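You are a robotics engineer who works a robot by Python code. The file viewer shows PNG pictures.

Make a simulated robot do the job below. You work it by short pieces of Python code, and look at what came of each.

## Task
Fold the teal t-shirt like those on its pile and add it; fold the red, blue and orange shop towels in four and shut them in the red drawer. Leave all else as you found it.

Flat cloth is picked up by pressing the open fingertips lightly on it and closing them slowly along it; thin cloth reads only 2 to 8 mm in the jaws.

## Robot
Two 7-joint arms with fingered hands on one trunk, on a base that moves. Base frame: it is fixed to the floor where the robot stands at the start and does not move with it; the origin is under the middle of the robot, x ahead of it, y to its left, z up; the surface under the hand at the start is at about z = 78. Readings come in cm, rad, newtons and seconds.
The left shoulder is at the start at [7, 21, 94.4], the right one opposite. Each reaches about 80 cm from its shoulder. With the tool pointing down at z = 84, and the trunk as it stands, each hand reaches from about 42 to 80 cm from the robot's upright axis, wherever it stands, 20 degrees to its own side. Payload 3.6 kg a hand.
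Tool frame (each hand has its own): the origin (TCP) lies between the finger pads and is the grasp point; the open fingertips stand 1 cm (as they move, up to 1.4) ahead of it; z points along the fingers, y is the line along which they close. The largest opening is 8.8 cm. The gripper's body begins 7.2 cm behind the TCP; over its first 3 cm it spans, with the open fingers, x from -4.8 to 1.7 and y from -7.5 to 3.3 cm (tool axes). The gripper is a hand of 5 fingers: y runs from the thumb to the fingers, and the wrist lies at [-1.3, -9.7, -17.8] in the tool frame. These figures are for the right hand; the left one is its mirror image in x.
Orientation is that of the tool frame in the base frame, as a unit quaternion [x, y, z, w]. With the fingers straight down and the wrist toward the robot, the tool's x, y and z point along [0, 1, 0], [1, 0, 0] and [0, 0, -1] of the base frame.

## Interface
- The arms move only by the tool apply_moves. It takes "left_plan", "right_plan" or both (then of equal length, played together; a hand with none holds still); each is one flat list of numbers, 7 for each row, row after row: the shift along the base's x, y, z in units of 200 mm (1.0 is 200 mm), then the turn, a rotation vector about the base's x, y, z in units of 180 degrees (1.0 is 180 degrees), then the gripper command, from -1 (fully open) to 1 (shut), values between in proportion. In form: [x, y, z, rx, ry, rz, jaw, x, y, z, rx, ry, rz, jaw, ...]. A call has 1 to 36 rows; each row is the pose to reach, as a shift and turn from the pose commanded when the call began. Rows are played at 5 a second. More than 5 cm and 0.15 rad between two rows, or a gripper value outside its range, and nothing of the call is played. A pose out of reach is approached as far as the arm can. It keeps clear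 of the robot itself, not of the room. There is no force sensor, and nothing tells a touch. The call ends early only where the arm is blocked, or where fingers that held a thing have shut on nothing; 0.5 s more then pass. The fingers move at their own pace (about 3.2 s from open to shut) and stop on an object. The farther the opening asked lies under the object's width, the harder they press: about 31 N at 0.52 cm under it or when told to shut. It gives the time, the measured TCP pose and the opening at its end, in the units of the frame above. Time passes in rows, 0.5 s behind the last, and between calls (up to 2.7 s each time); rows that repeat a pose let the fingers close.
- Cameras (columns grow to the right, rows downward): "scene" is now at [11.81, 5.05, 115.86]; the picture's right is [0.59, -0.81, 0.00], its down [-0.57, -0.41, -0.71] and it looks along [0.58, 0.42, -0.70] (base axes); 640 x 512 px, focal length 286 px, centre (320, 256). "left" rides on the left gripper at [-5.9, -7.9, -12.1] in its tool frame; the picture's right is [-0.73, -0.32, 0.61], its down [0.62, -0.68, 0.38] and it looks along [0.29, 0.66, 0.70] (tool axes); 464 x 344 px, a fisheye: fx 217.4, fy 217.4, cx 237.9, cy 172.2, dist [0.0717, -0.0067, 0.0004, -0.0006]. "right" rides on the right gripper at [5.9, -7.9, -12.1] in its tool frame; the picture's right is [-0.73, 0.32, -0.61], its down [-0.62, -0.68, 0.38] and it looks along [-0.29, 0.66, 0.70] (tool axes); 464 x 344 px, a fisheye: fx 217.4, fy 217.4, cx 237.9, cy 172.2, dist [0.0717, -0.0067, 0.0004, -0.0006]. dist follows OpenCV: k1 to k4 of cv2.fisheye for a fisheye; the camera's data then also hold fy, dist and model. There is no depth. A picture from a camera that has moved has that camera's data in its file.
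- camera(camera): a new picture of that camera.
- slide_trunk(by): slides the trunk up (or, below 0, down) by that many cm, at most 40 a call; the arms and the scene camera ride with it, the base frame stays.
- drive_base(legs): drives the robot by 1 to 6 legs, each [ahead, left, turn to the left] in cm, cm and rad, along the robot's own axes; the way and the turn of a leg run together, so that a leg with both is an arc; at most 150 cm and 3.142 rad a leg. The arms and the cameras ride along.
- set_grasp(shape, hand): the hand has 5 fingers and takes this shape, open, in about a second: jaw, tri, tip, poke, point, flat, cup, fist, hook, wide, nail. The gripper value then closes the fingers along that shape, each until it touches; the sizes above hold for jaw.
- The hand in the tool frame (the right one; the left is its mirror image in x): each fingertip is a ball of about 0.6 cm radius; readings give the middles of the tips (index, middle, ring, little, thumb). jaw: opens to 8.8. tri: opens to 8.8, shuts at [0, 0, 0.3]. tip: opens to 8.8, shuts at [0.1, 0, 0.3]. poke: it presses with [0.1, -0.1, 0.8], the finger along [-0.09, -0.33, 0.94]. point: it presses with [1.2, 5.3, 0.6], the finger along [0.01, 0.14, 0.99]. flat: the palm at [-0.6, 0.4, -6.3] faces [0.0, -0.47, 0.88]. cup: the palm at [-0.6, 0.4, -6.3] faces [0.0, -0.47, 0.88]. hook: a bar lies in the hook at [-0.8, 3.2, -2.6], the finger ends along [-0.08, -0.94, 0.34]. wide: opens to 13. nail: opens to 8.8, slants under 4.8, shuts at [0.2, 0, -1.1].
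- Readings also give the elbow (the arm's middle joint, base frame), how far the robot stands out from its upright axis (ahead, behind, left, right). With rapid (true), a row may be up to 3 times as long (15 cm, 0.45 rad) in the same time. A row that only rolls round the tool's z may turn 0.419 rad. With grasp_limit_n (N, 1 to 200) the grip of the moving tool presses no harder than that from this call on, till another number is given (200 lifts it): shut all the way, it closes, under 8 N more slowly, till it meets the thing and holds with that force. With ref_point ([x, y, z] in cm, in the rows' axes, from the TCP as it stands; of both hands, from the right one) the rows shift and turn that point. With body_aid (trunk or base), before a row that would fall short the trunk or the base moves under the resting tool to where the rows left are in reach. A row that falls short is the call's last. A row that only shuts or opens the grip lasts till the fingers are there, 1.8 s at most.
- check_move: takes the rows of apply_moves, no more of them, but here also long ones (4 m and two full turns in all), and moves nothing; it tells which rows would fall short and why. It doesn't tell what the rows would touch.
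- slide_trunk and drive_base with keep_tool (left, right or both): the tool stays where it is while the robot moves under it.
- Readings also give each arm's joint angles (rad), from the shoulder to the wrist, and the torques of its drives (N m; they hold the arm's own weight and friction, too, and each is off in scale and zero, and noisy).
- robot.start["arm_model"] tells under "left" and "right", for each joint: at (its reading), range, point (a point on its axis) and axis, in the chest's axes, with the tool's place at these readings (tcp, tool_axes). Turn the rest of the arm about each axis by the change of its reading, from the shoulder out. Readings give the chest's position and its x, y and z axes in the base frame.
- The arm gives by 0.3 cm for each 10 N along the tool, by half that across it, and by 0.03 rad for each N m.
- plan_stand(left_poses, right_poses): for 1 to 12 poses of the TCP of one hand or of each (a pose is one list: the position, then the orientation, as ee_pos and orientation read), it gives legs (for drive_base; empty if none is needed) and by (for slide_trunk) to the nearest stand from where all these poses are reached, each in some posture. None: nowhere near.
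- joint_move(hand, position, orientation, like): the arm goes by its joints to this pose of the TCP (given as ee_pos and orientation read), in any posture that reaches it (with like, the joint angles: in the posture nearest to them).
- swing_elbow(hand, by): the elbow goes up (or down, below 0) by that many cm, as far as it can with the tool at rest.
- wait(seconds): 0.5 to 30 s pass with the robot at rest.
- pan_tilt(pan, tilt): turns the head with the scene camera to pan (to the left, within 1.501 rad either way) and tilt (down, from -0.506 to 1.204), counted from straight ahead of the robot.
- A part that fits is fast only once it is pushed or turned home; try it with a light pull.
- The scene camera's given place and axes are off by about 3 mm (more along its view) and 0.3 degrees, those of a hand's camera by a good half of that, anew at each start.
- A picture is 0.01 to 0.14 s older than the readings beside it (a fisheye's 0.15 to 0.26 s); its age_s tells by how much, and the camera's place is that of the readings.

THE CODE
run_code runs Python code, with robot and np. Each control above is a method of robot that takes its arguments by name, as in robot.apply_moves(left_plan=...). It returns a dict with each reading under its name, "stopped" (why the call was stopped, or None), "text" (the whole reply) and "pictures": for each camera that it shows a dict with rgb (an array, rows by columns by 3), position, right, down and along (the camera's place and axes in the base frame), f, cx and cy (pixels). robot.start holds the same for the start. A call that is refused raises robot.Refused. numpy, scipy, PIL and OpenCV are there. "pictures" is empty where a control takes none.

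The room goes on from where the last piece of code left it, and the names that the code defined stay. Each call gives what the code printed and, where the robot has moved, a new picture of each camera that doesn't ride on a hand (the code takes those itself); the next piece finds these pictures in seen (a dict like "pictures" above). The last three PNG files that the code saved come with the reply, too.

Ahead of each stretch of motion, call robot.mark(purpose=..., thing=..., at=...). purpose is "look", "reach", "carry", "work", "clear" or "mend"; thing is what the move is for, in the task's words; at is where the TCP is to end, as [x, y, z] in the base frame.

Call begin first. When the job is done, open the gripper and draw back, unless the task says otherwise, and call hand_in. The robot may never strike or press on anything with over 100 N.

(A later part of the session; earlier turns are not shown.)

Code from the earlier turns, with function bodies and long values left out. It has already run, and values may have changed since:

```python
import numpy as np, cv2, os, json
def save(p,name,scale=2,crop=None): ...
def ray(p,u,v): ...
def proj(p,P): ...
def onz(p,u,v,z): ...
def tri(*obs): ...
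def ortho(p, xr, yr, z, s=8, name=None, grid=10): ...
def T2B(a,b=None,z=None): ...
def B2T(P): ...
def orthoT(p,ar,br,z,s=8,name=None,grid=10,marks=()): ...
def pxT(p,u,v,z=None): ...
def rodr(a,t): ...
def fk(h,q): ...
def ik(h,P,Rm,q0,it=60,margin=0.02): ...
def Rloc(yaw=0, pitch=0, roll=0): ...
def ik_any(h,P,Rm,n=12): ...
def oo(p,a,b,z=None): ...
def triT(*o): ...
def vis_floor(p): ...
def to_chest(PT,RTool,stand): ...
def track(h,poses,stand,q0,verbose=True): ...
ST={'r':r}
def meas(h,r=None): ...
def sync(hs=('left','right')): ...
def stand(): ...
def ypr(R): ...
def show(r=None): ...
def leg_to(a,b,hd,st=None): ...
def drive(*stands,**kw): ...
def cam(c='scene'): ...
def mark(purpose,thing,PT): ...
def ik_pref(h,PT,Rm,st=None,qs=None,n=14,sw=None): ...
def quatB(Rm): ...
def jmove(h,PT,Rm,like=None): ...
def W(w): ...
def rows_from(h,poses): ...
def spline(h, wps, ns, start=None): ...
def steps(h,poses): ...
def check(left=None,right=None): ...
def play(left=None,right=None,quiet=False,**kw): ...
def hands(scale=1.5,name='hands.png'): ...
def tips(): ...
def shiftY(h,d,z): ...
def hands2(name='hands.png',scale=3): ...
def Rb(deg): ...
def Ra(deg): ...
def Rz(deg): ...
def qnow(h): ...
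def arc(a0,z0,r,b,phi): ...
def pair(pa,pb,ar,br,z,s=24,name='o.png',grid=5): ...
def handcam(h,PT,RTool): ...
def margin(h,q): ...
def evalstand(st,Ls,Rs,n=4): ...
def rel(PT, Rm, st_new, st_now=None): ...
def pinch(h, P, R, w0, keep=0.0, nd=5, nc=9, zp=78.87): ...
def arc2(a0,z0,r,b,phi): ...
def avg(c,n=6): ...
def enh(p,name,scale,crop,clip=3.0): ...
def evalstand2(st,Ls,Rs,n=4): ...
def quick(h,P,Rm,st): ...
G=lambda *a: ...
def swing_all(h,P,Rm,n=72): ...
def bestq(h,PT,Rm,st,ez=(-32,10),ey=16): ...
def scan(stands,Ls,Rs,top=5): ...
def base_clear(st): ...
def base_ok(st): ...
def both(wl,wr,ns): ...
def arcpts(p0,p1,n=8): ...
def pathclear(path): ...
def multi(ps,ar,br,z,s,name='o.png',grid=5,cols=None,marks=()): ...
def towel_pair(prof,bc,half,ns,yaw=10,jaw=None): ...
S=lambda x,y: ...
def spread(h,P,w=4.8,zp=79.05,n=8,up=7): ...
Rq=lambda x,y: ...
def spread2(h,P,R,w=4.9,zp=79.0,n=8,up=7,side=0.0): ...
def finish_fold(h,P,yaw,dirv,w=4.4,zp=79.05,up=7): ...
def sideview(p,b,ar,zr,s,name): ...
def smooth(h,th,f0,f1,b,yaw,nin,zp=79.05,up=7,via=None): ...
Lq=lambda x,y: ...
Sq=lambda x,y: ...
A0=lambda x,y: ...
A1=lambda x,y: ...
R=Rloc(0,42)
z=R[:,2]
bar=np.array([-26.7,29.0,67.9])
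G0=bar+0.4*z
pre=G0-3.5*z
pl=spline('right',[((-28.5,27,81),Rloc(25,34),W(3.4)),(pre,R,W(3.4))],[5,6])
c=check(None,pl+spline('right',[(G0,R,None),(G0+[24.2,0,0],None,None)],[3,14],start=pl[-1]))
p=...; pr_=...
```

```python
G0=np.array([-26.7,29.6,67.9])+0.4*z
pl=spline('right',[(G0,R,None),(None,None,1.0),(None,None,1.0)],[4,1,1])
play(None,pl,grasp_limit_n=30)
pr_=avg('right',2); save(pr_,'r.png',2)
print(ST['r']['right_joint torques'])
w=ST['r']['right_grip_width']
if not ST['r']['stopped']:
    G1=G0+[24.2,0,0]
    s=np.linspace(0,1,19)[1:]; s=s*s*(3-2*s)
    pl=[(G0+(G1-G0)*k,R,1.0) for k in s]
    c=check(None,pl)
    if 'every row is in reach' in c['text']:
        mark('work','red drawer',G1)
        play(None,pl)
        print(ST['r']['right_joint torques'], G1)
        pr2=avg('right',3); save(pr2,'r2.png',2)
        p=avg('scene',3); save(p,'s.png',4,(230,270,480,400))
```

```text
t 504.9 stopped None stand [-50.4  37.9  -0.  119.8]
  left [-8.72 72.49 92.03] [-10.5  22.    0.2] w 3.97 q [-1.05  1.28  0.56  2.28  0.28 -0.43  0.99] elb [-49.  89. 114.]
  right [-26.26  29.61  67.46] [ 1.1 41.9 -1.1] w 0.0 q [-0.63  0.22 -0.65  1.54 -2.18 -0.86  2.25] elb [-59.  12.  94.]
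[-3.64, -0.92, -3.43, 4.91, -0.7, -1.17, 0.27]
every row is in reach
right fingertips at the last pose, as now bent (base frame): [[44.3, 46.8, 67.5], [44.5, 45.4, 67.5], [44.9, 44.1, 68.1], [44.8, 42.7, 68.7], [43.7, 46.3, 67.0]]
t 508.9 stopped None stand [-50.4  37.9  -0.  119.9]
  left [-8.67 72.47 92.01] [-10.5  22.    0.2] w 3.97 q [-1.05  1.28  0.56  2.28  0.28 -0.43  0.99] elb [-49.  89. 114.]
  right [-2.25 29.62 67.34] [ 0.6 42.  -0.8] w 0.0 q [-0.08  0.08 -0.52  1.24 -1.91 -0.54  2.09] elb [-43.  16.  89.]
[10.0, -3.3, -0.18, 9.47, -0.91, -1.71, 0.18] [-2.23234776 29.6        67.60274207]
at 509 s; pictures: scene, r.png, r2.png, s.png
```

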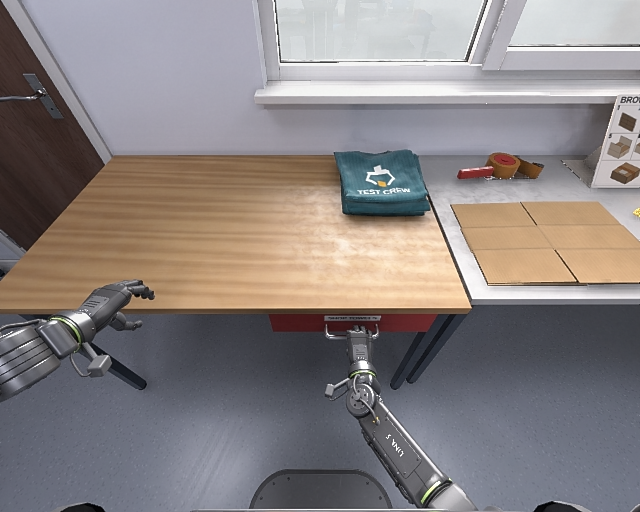

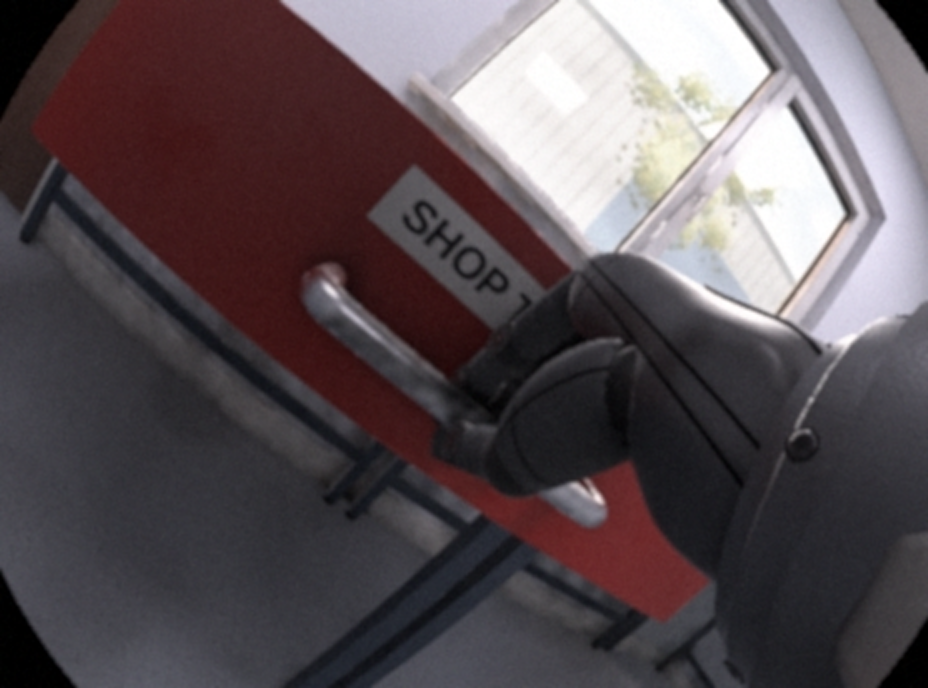

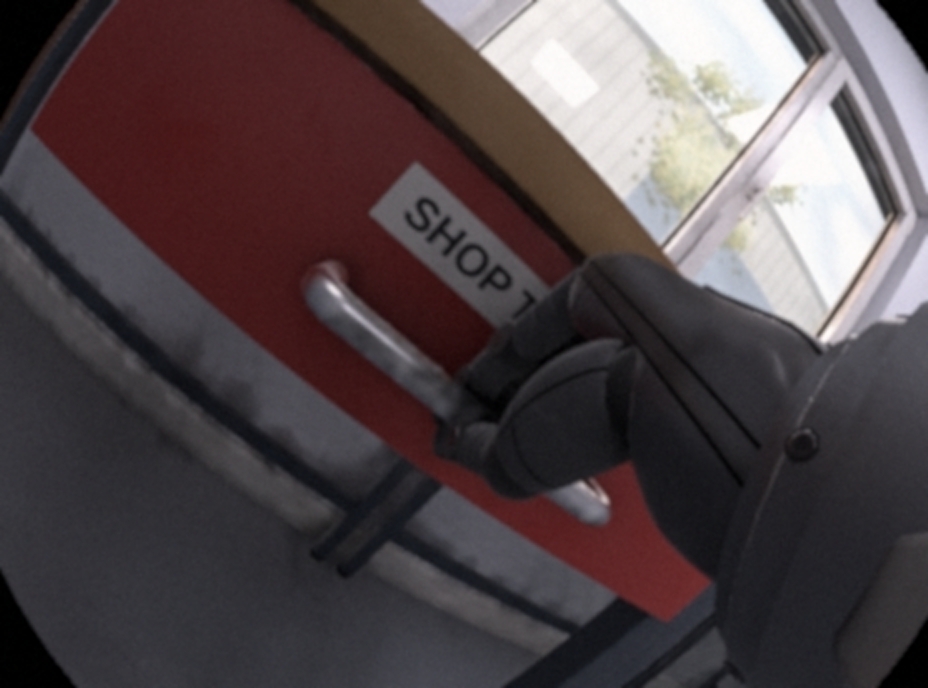

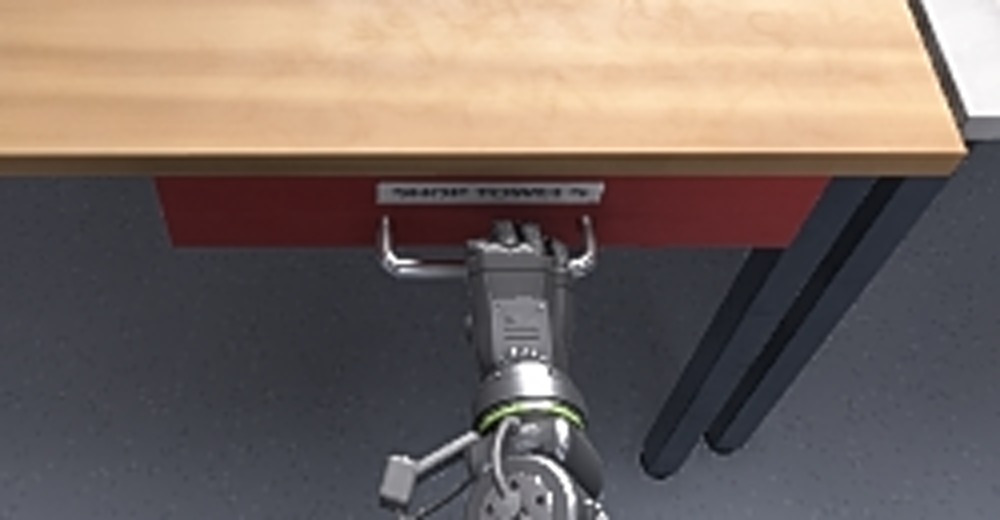

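```python
print('bar',pxT(p,230+430/4-0.4,270+268/4-0.4,67.9).round(2),'front bottom',pxT(p,230+172/4-.4,270+246/4-.4,63.9).round(2),'edge',pxT(p,230+430/4,270+154/4-.4,77.95).round(2))
G2=G1+[0.6,0,-0.1]
mark('work','red drawer',G2)
play(None,spline('right',[(G2,R,1.0)],[2]))
print(ST['r']['right_joint torques'],G2)
pb=avg('scene',3); save(pb,'s.png',4,(230,270,480,400))
pr3=avg('right',3); save(pr3,'r2.png',2)
def shift(p1,p2,box):
    x0,y0,x1,y1=box
    g=lambda q: cv2.cvtColor(np.ascontiguousarray(q['rgb'][y0:y1,x0:x1]),cv2.COLOR_RGB2GRAY).astype(np.float32)
    return cv2.phaseCorrelate(g(p1),g(p2))
print(shift(p,pb,(315,320,345,345)), shift(p,pb,(330,160,440,225)))
```

```text
bar [-3.  33.4 67.9] front bottom [ 0.6 51.8 63.9] edge [-0.1 33.6 78. ]
t 509.9 stopped None stand [-50.5  37.9  -0.  119.9]
  left [-8.72 72.47 92.03] [-10.5  22.    0.2] w 3.97 q [-1.05  1.28  0.56  2.28  0.27 -0.43  0.99] elb [-49.  89. 114.]
  right [-1.74 29.61 67.26] [ 0.8 41.9 -0.7] w 0.0 q [-0.06  0.08 -0.52  1.22 -1.91 -0.55  2.1 ] elb [-43.  16.  89.]
[12.42, -3.32, 0.29, 9.2, -0.94, -1.71, 0.25] [-1.63234776 29.6        67.50274207]
((-0.30598558166408907, -1.580412549711209), 0.705006726582845) ((-0.13821816192534442, 0.0930845516386043), 1.0018446133644492)
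at 510 s; pictures: scene, s.png, r2.png
```

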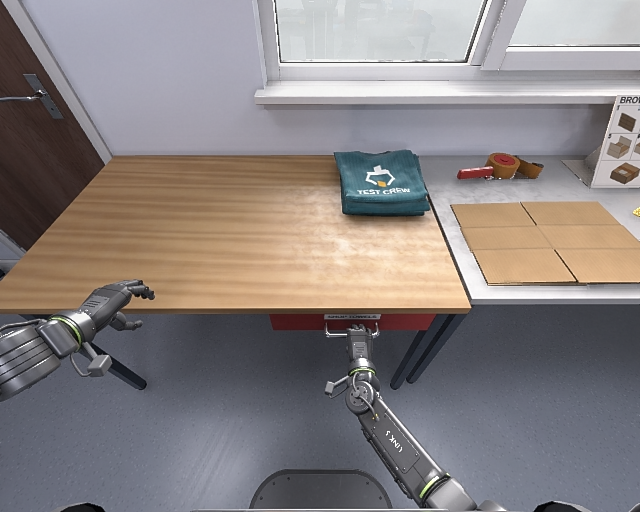

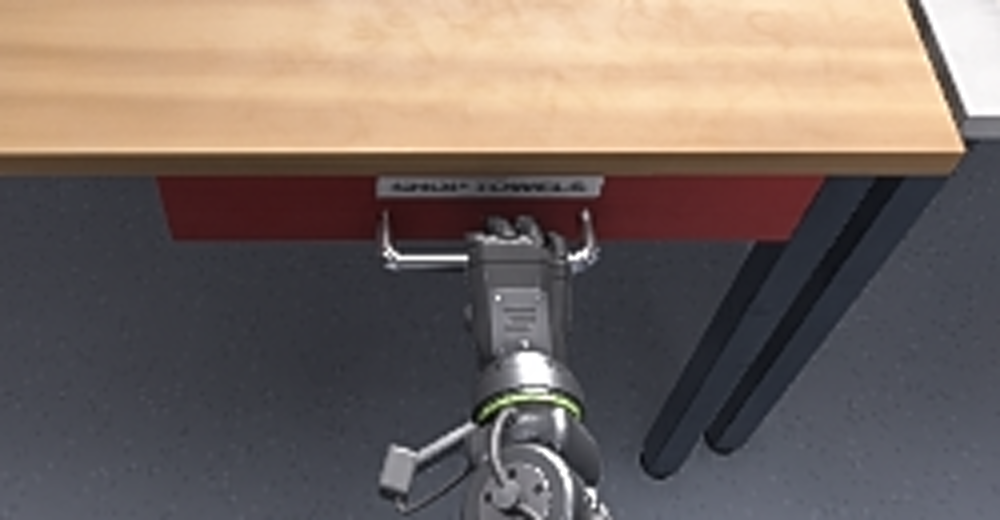

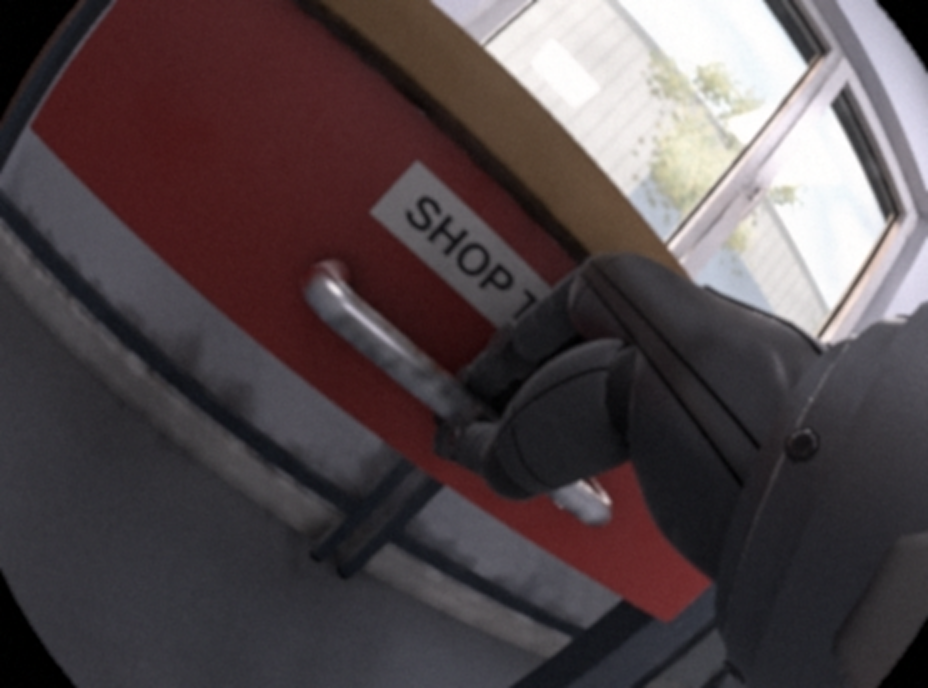

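```python
G3=G2+[0.45,0,0]
mark('work','red drawer',G3)
play(None,spline('right',[(G3,R,1.0)],[1]))
print(ST['r']['right_joint torques'],G3)
pc=avg('scene',3); save(pc,'s.png',4,(230,270,480,400))
print(shift(pb,pc,(315,320,345,345)), shift(pb,pc,(330,160,440,225)))
```

```text
t 510.8 stopped None stand [-50.5  37.9  -0.  119.9]
  left [-8.73 72.47 92.04] [-10.5  22.    0.2] w 3.97 q [-1.05  1.28  0.56  2.28  0.28 -0.43  0.99] elb [-49.  89. 114.]
  right [-1.51 29.63 67.14] [ 0.8 41.9 -0.7] w 0.0 q [-0.05  0.08 -0.53  1.21 -1.91 -0.55  2.11] elb [-43.  16.  89.]
[15.91, -3.08, 1.02, 11.97, -1.33, -2.27, 0.3] [-1.18234776 29.6        67.50274207]
((0.0558540206999556, 0.49696748066945773), 0.9995155495206515) ((0.012485634851550742, -0.007530620029342572), 0.999426406732312)
at 511 s; pictures: scene, s.png
```

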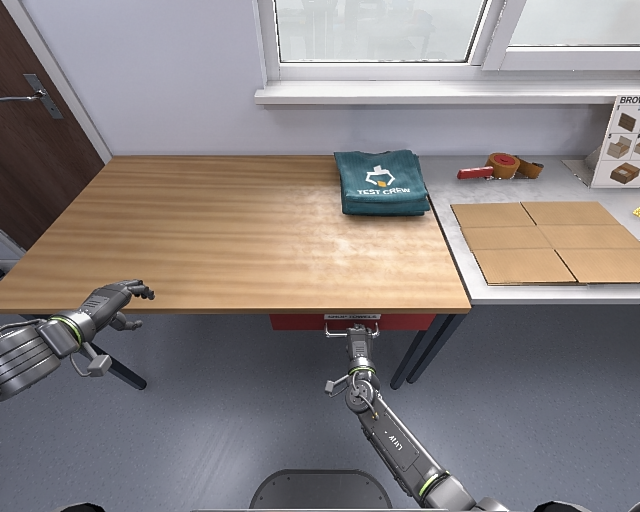

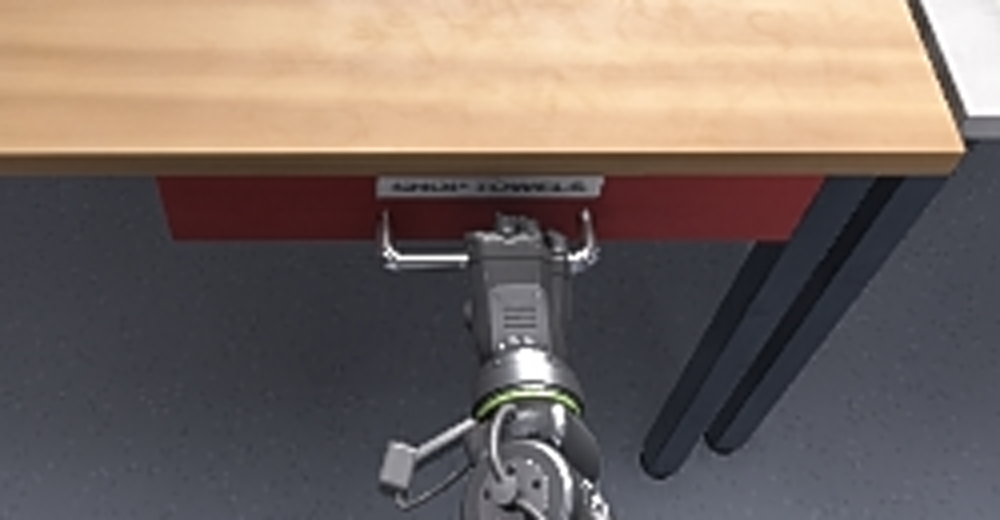

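```python
Gr=np.array([-1.9,29.6,67.45])
End=np.array([-16,24,80.])
pl=spline('right',[(Gr,R,W(0.8)),(None,None,W(3.4))],[1,1])
pl2=spline('right',[(Gr-2*z,R,W(3.4)),(Gr-5.5*z+[-0.7,0,0],R,W(3.6)),(End,Rloc(18,36),W(8.0))],[2,2,7],start=pl[-1])
c=check(None,pl+pl2)
if 'every row is in reach' in c['text']:
    mark('clear','red drawer',End)
    r=play(None,pl)
    if not r['stopped'] and r['right_grip_width']>2.6:
        play(None,pl2)
    pd=avg('scene',4); save(pd,'s.png',4,(230,270,480,400)); save(pd,'s2.png',2)
    print(shift(pc,pd,(262,305,330,345)))
    save(avg('right',3),'r.png',2)
```

```text
every row is in reach
right fingertips at the last pose, as now bent (base frame): [[31.7, 38.3, 79.8], [32.0, 36.8, 79.8], [32.9, 35.7, 80.2], [33.5, 34.6, 81.2], [31.5, 37.6, 79.6]]
t 512.4 stopped None stand [-50.5  37.9  -0.  119.9]
  left [-8.71 72.48 92.02] [-10.5  22.    0.2] w 3.97 q [-1.05  1.28  0.56  2.28  0.27 -0.43  0.99] elb [-49.  89. 114.]
  right [-1.89 29.61 67.45] [ 0.  42.  -0.2] w 3.37 q [-0.07  0.08 -0.52  1.23 -1.9  -0.55  2.1 ] elb [-43.  16.  89.]
t 515.1 stopped None stand [-50.4  37.9  -0.  119.8]
  left [-8.75 72.43 92.06] [-10.5  22.    0.2] w 3.97 q [-1.05  1.28  0.56  2.28  0.28 -0.43  0.99] elb [-49.  89. 114.]
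  right [-15.96  24.01  79.98] [18.1 35.8 -0.2] w 8.11 q [-0.53  0.69 -0.51  2.18 -1.06 -0.44  1.41] elb [-54.  -2.  97.]
((0.040616373212536416, 0.001547681097843423), 0.9846220864189996)
at 515 s; pictures: scene, s.png, s2.png, r.png
```

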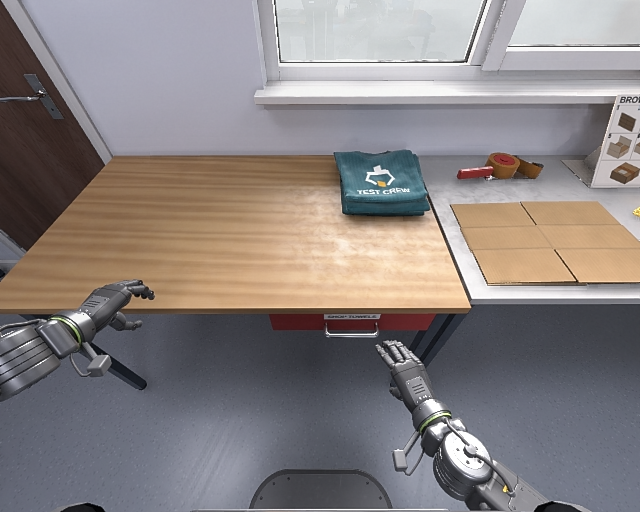

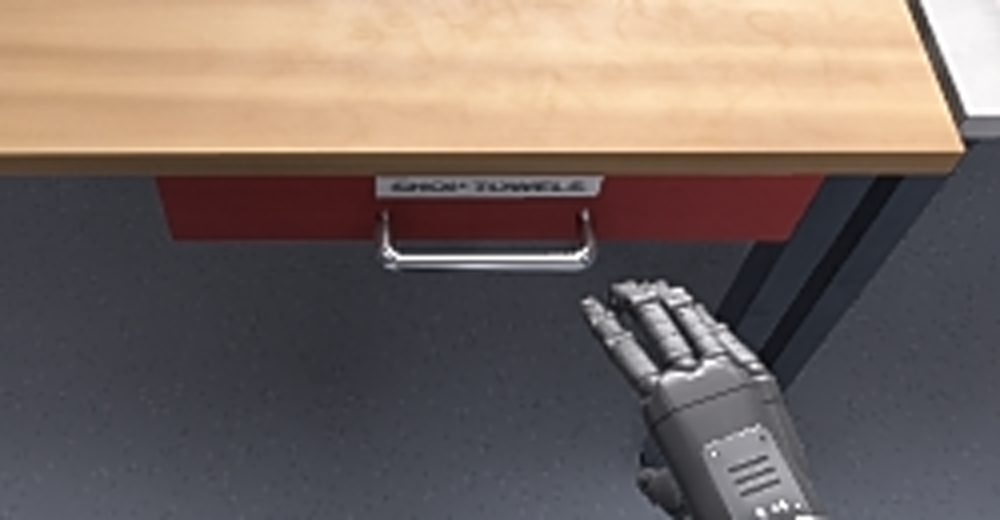

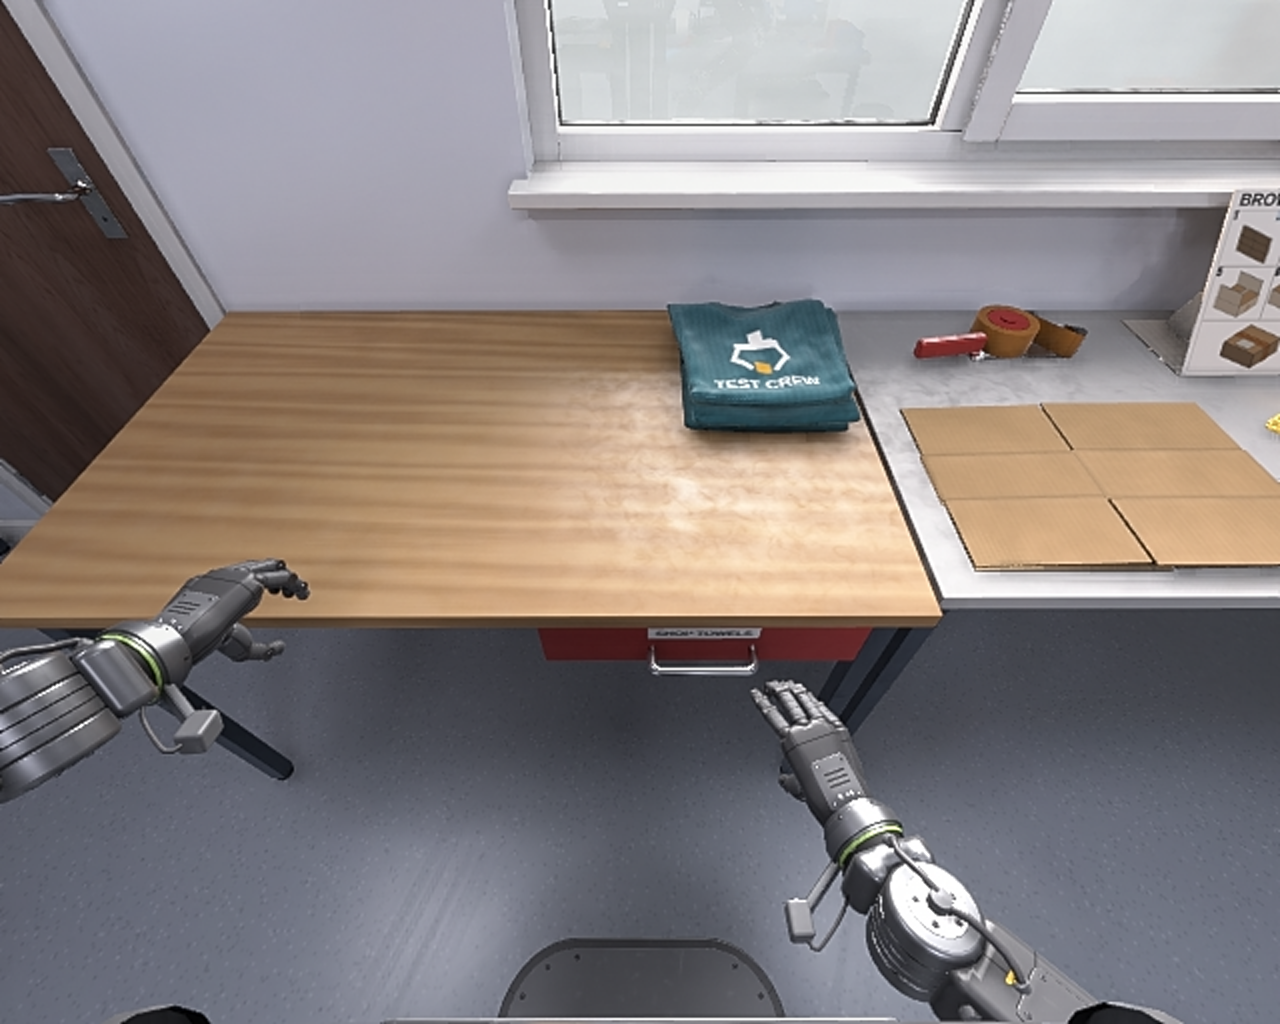

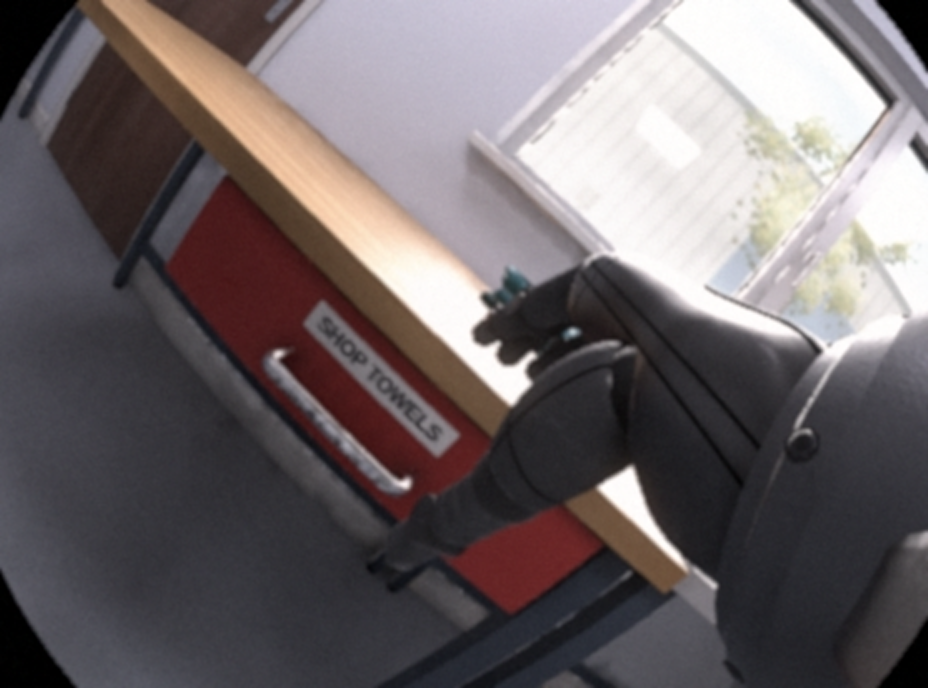

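Request:
hand_in()

```text
Handed in.
```

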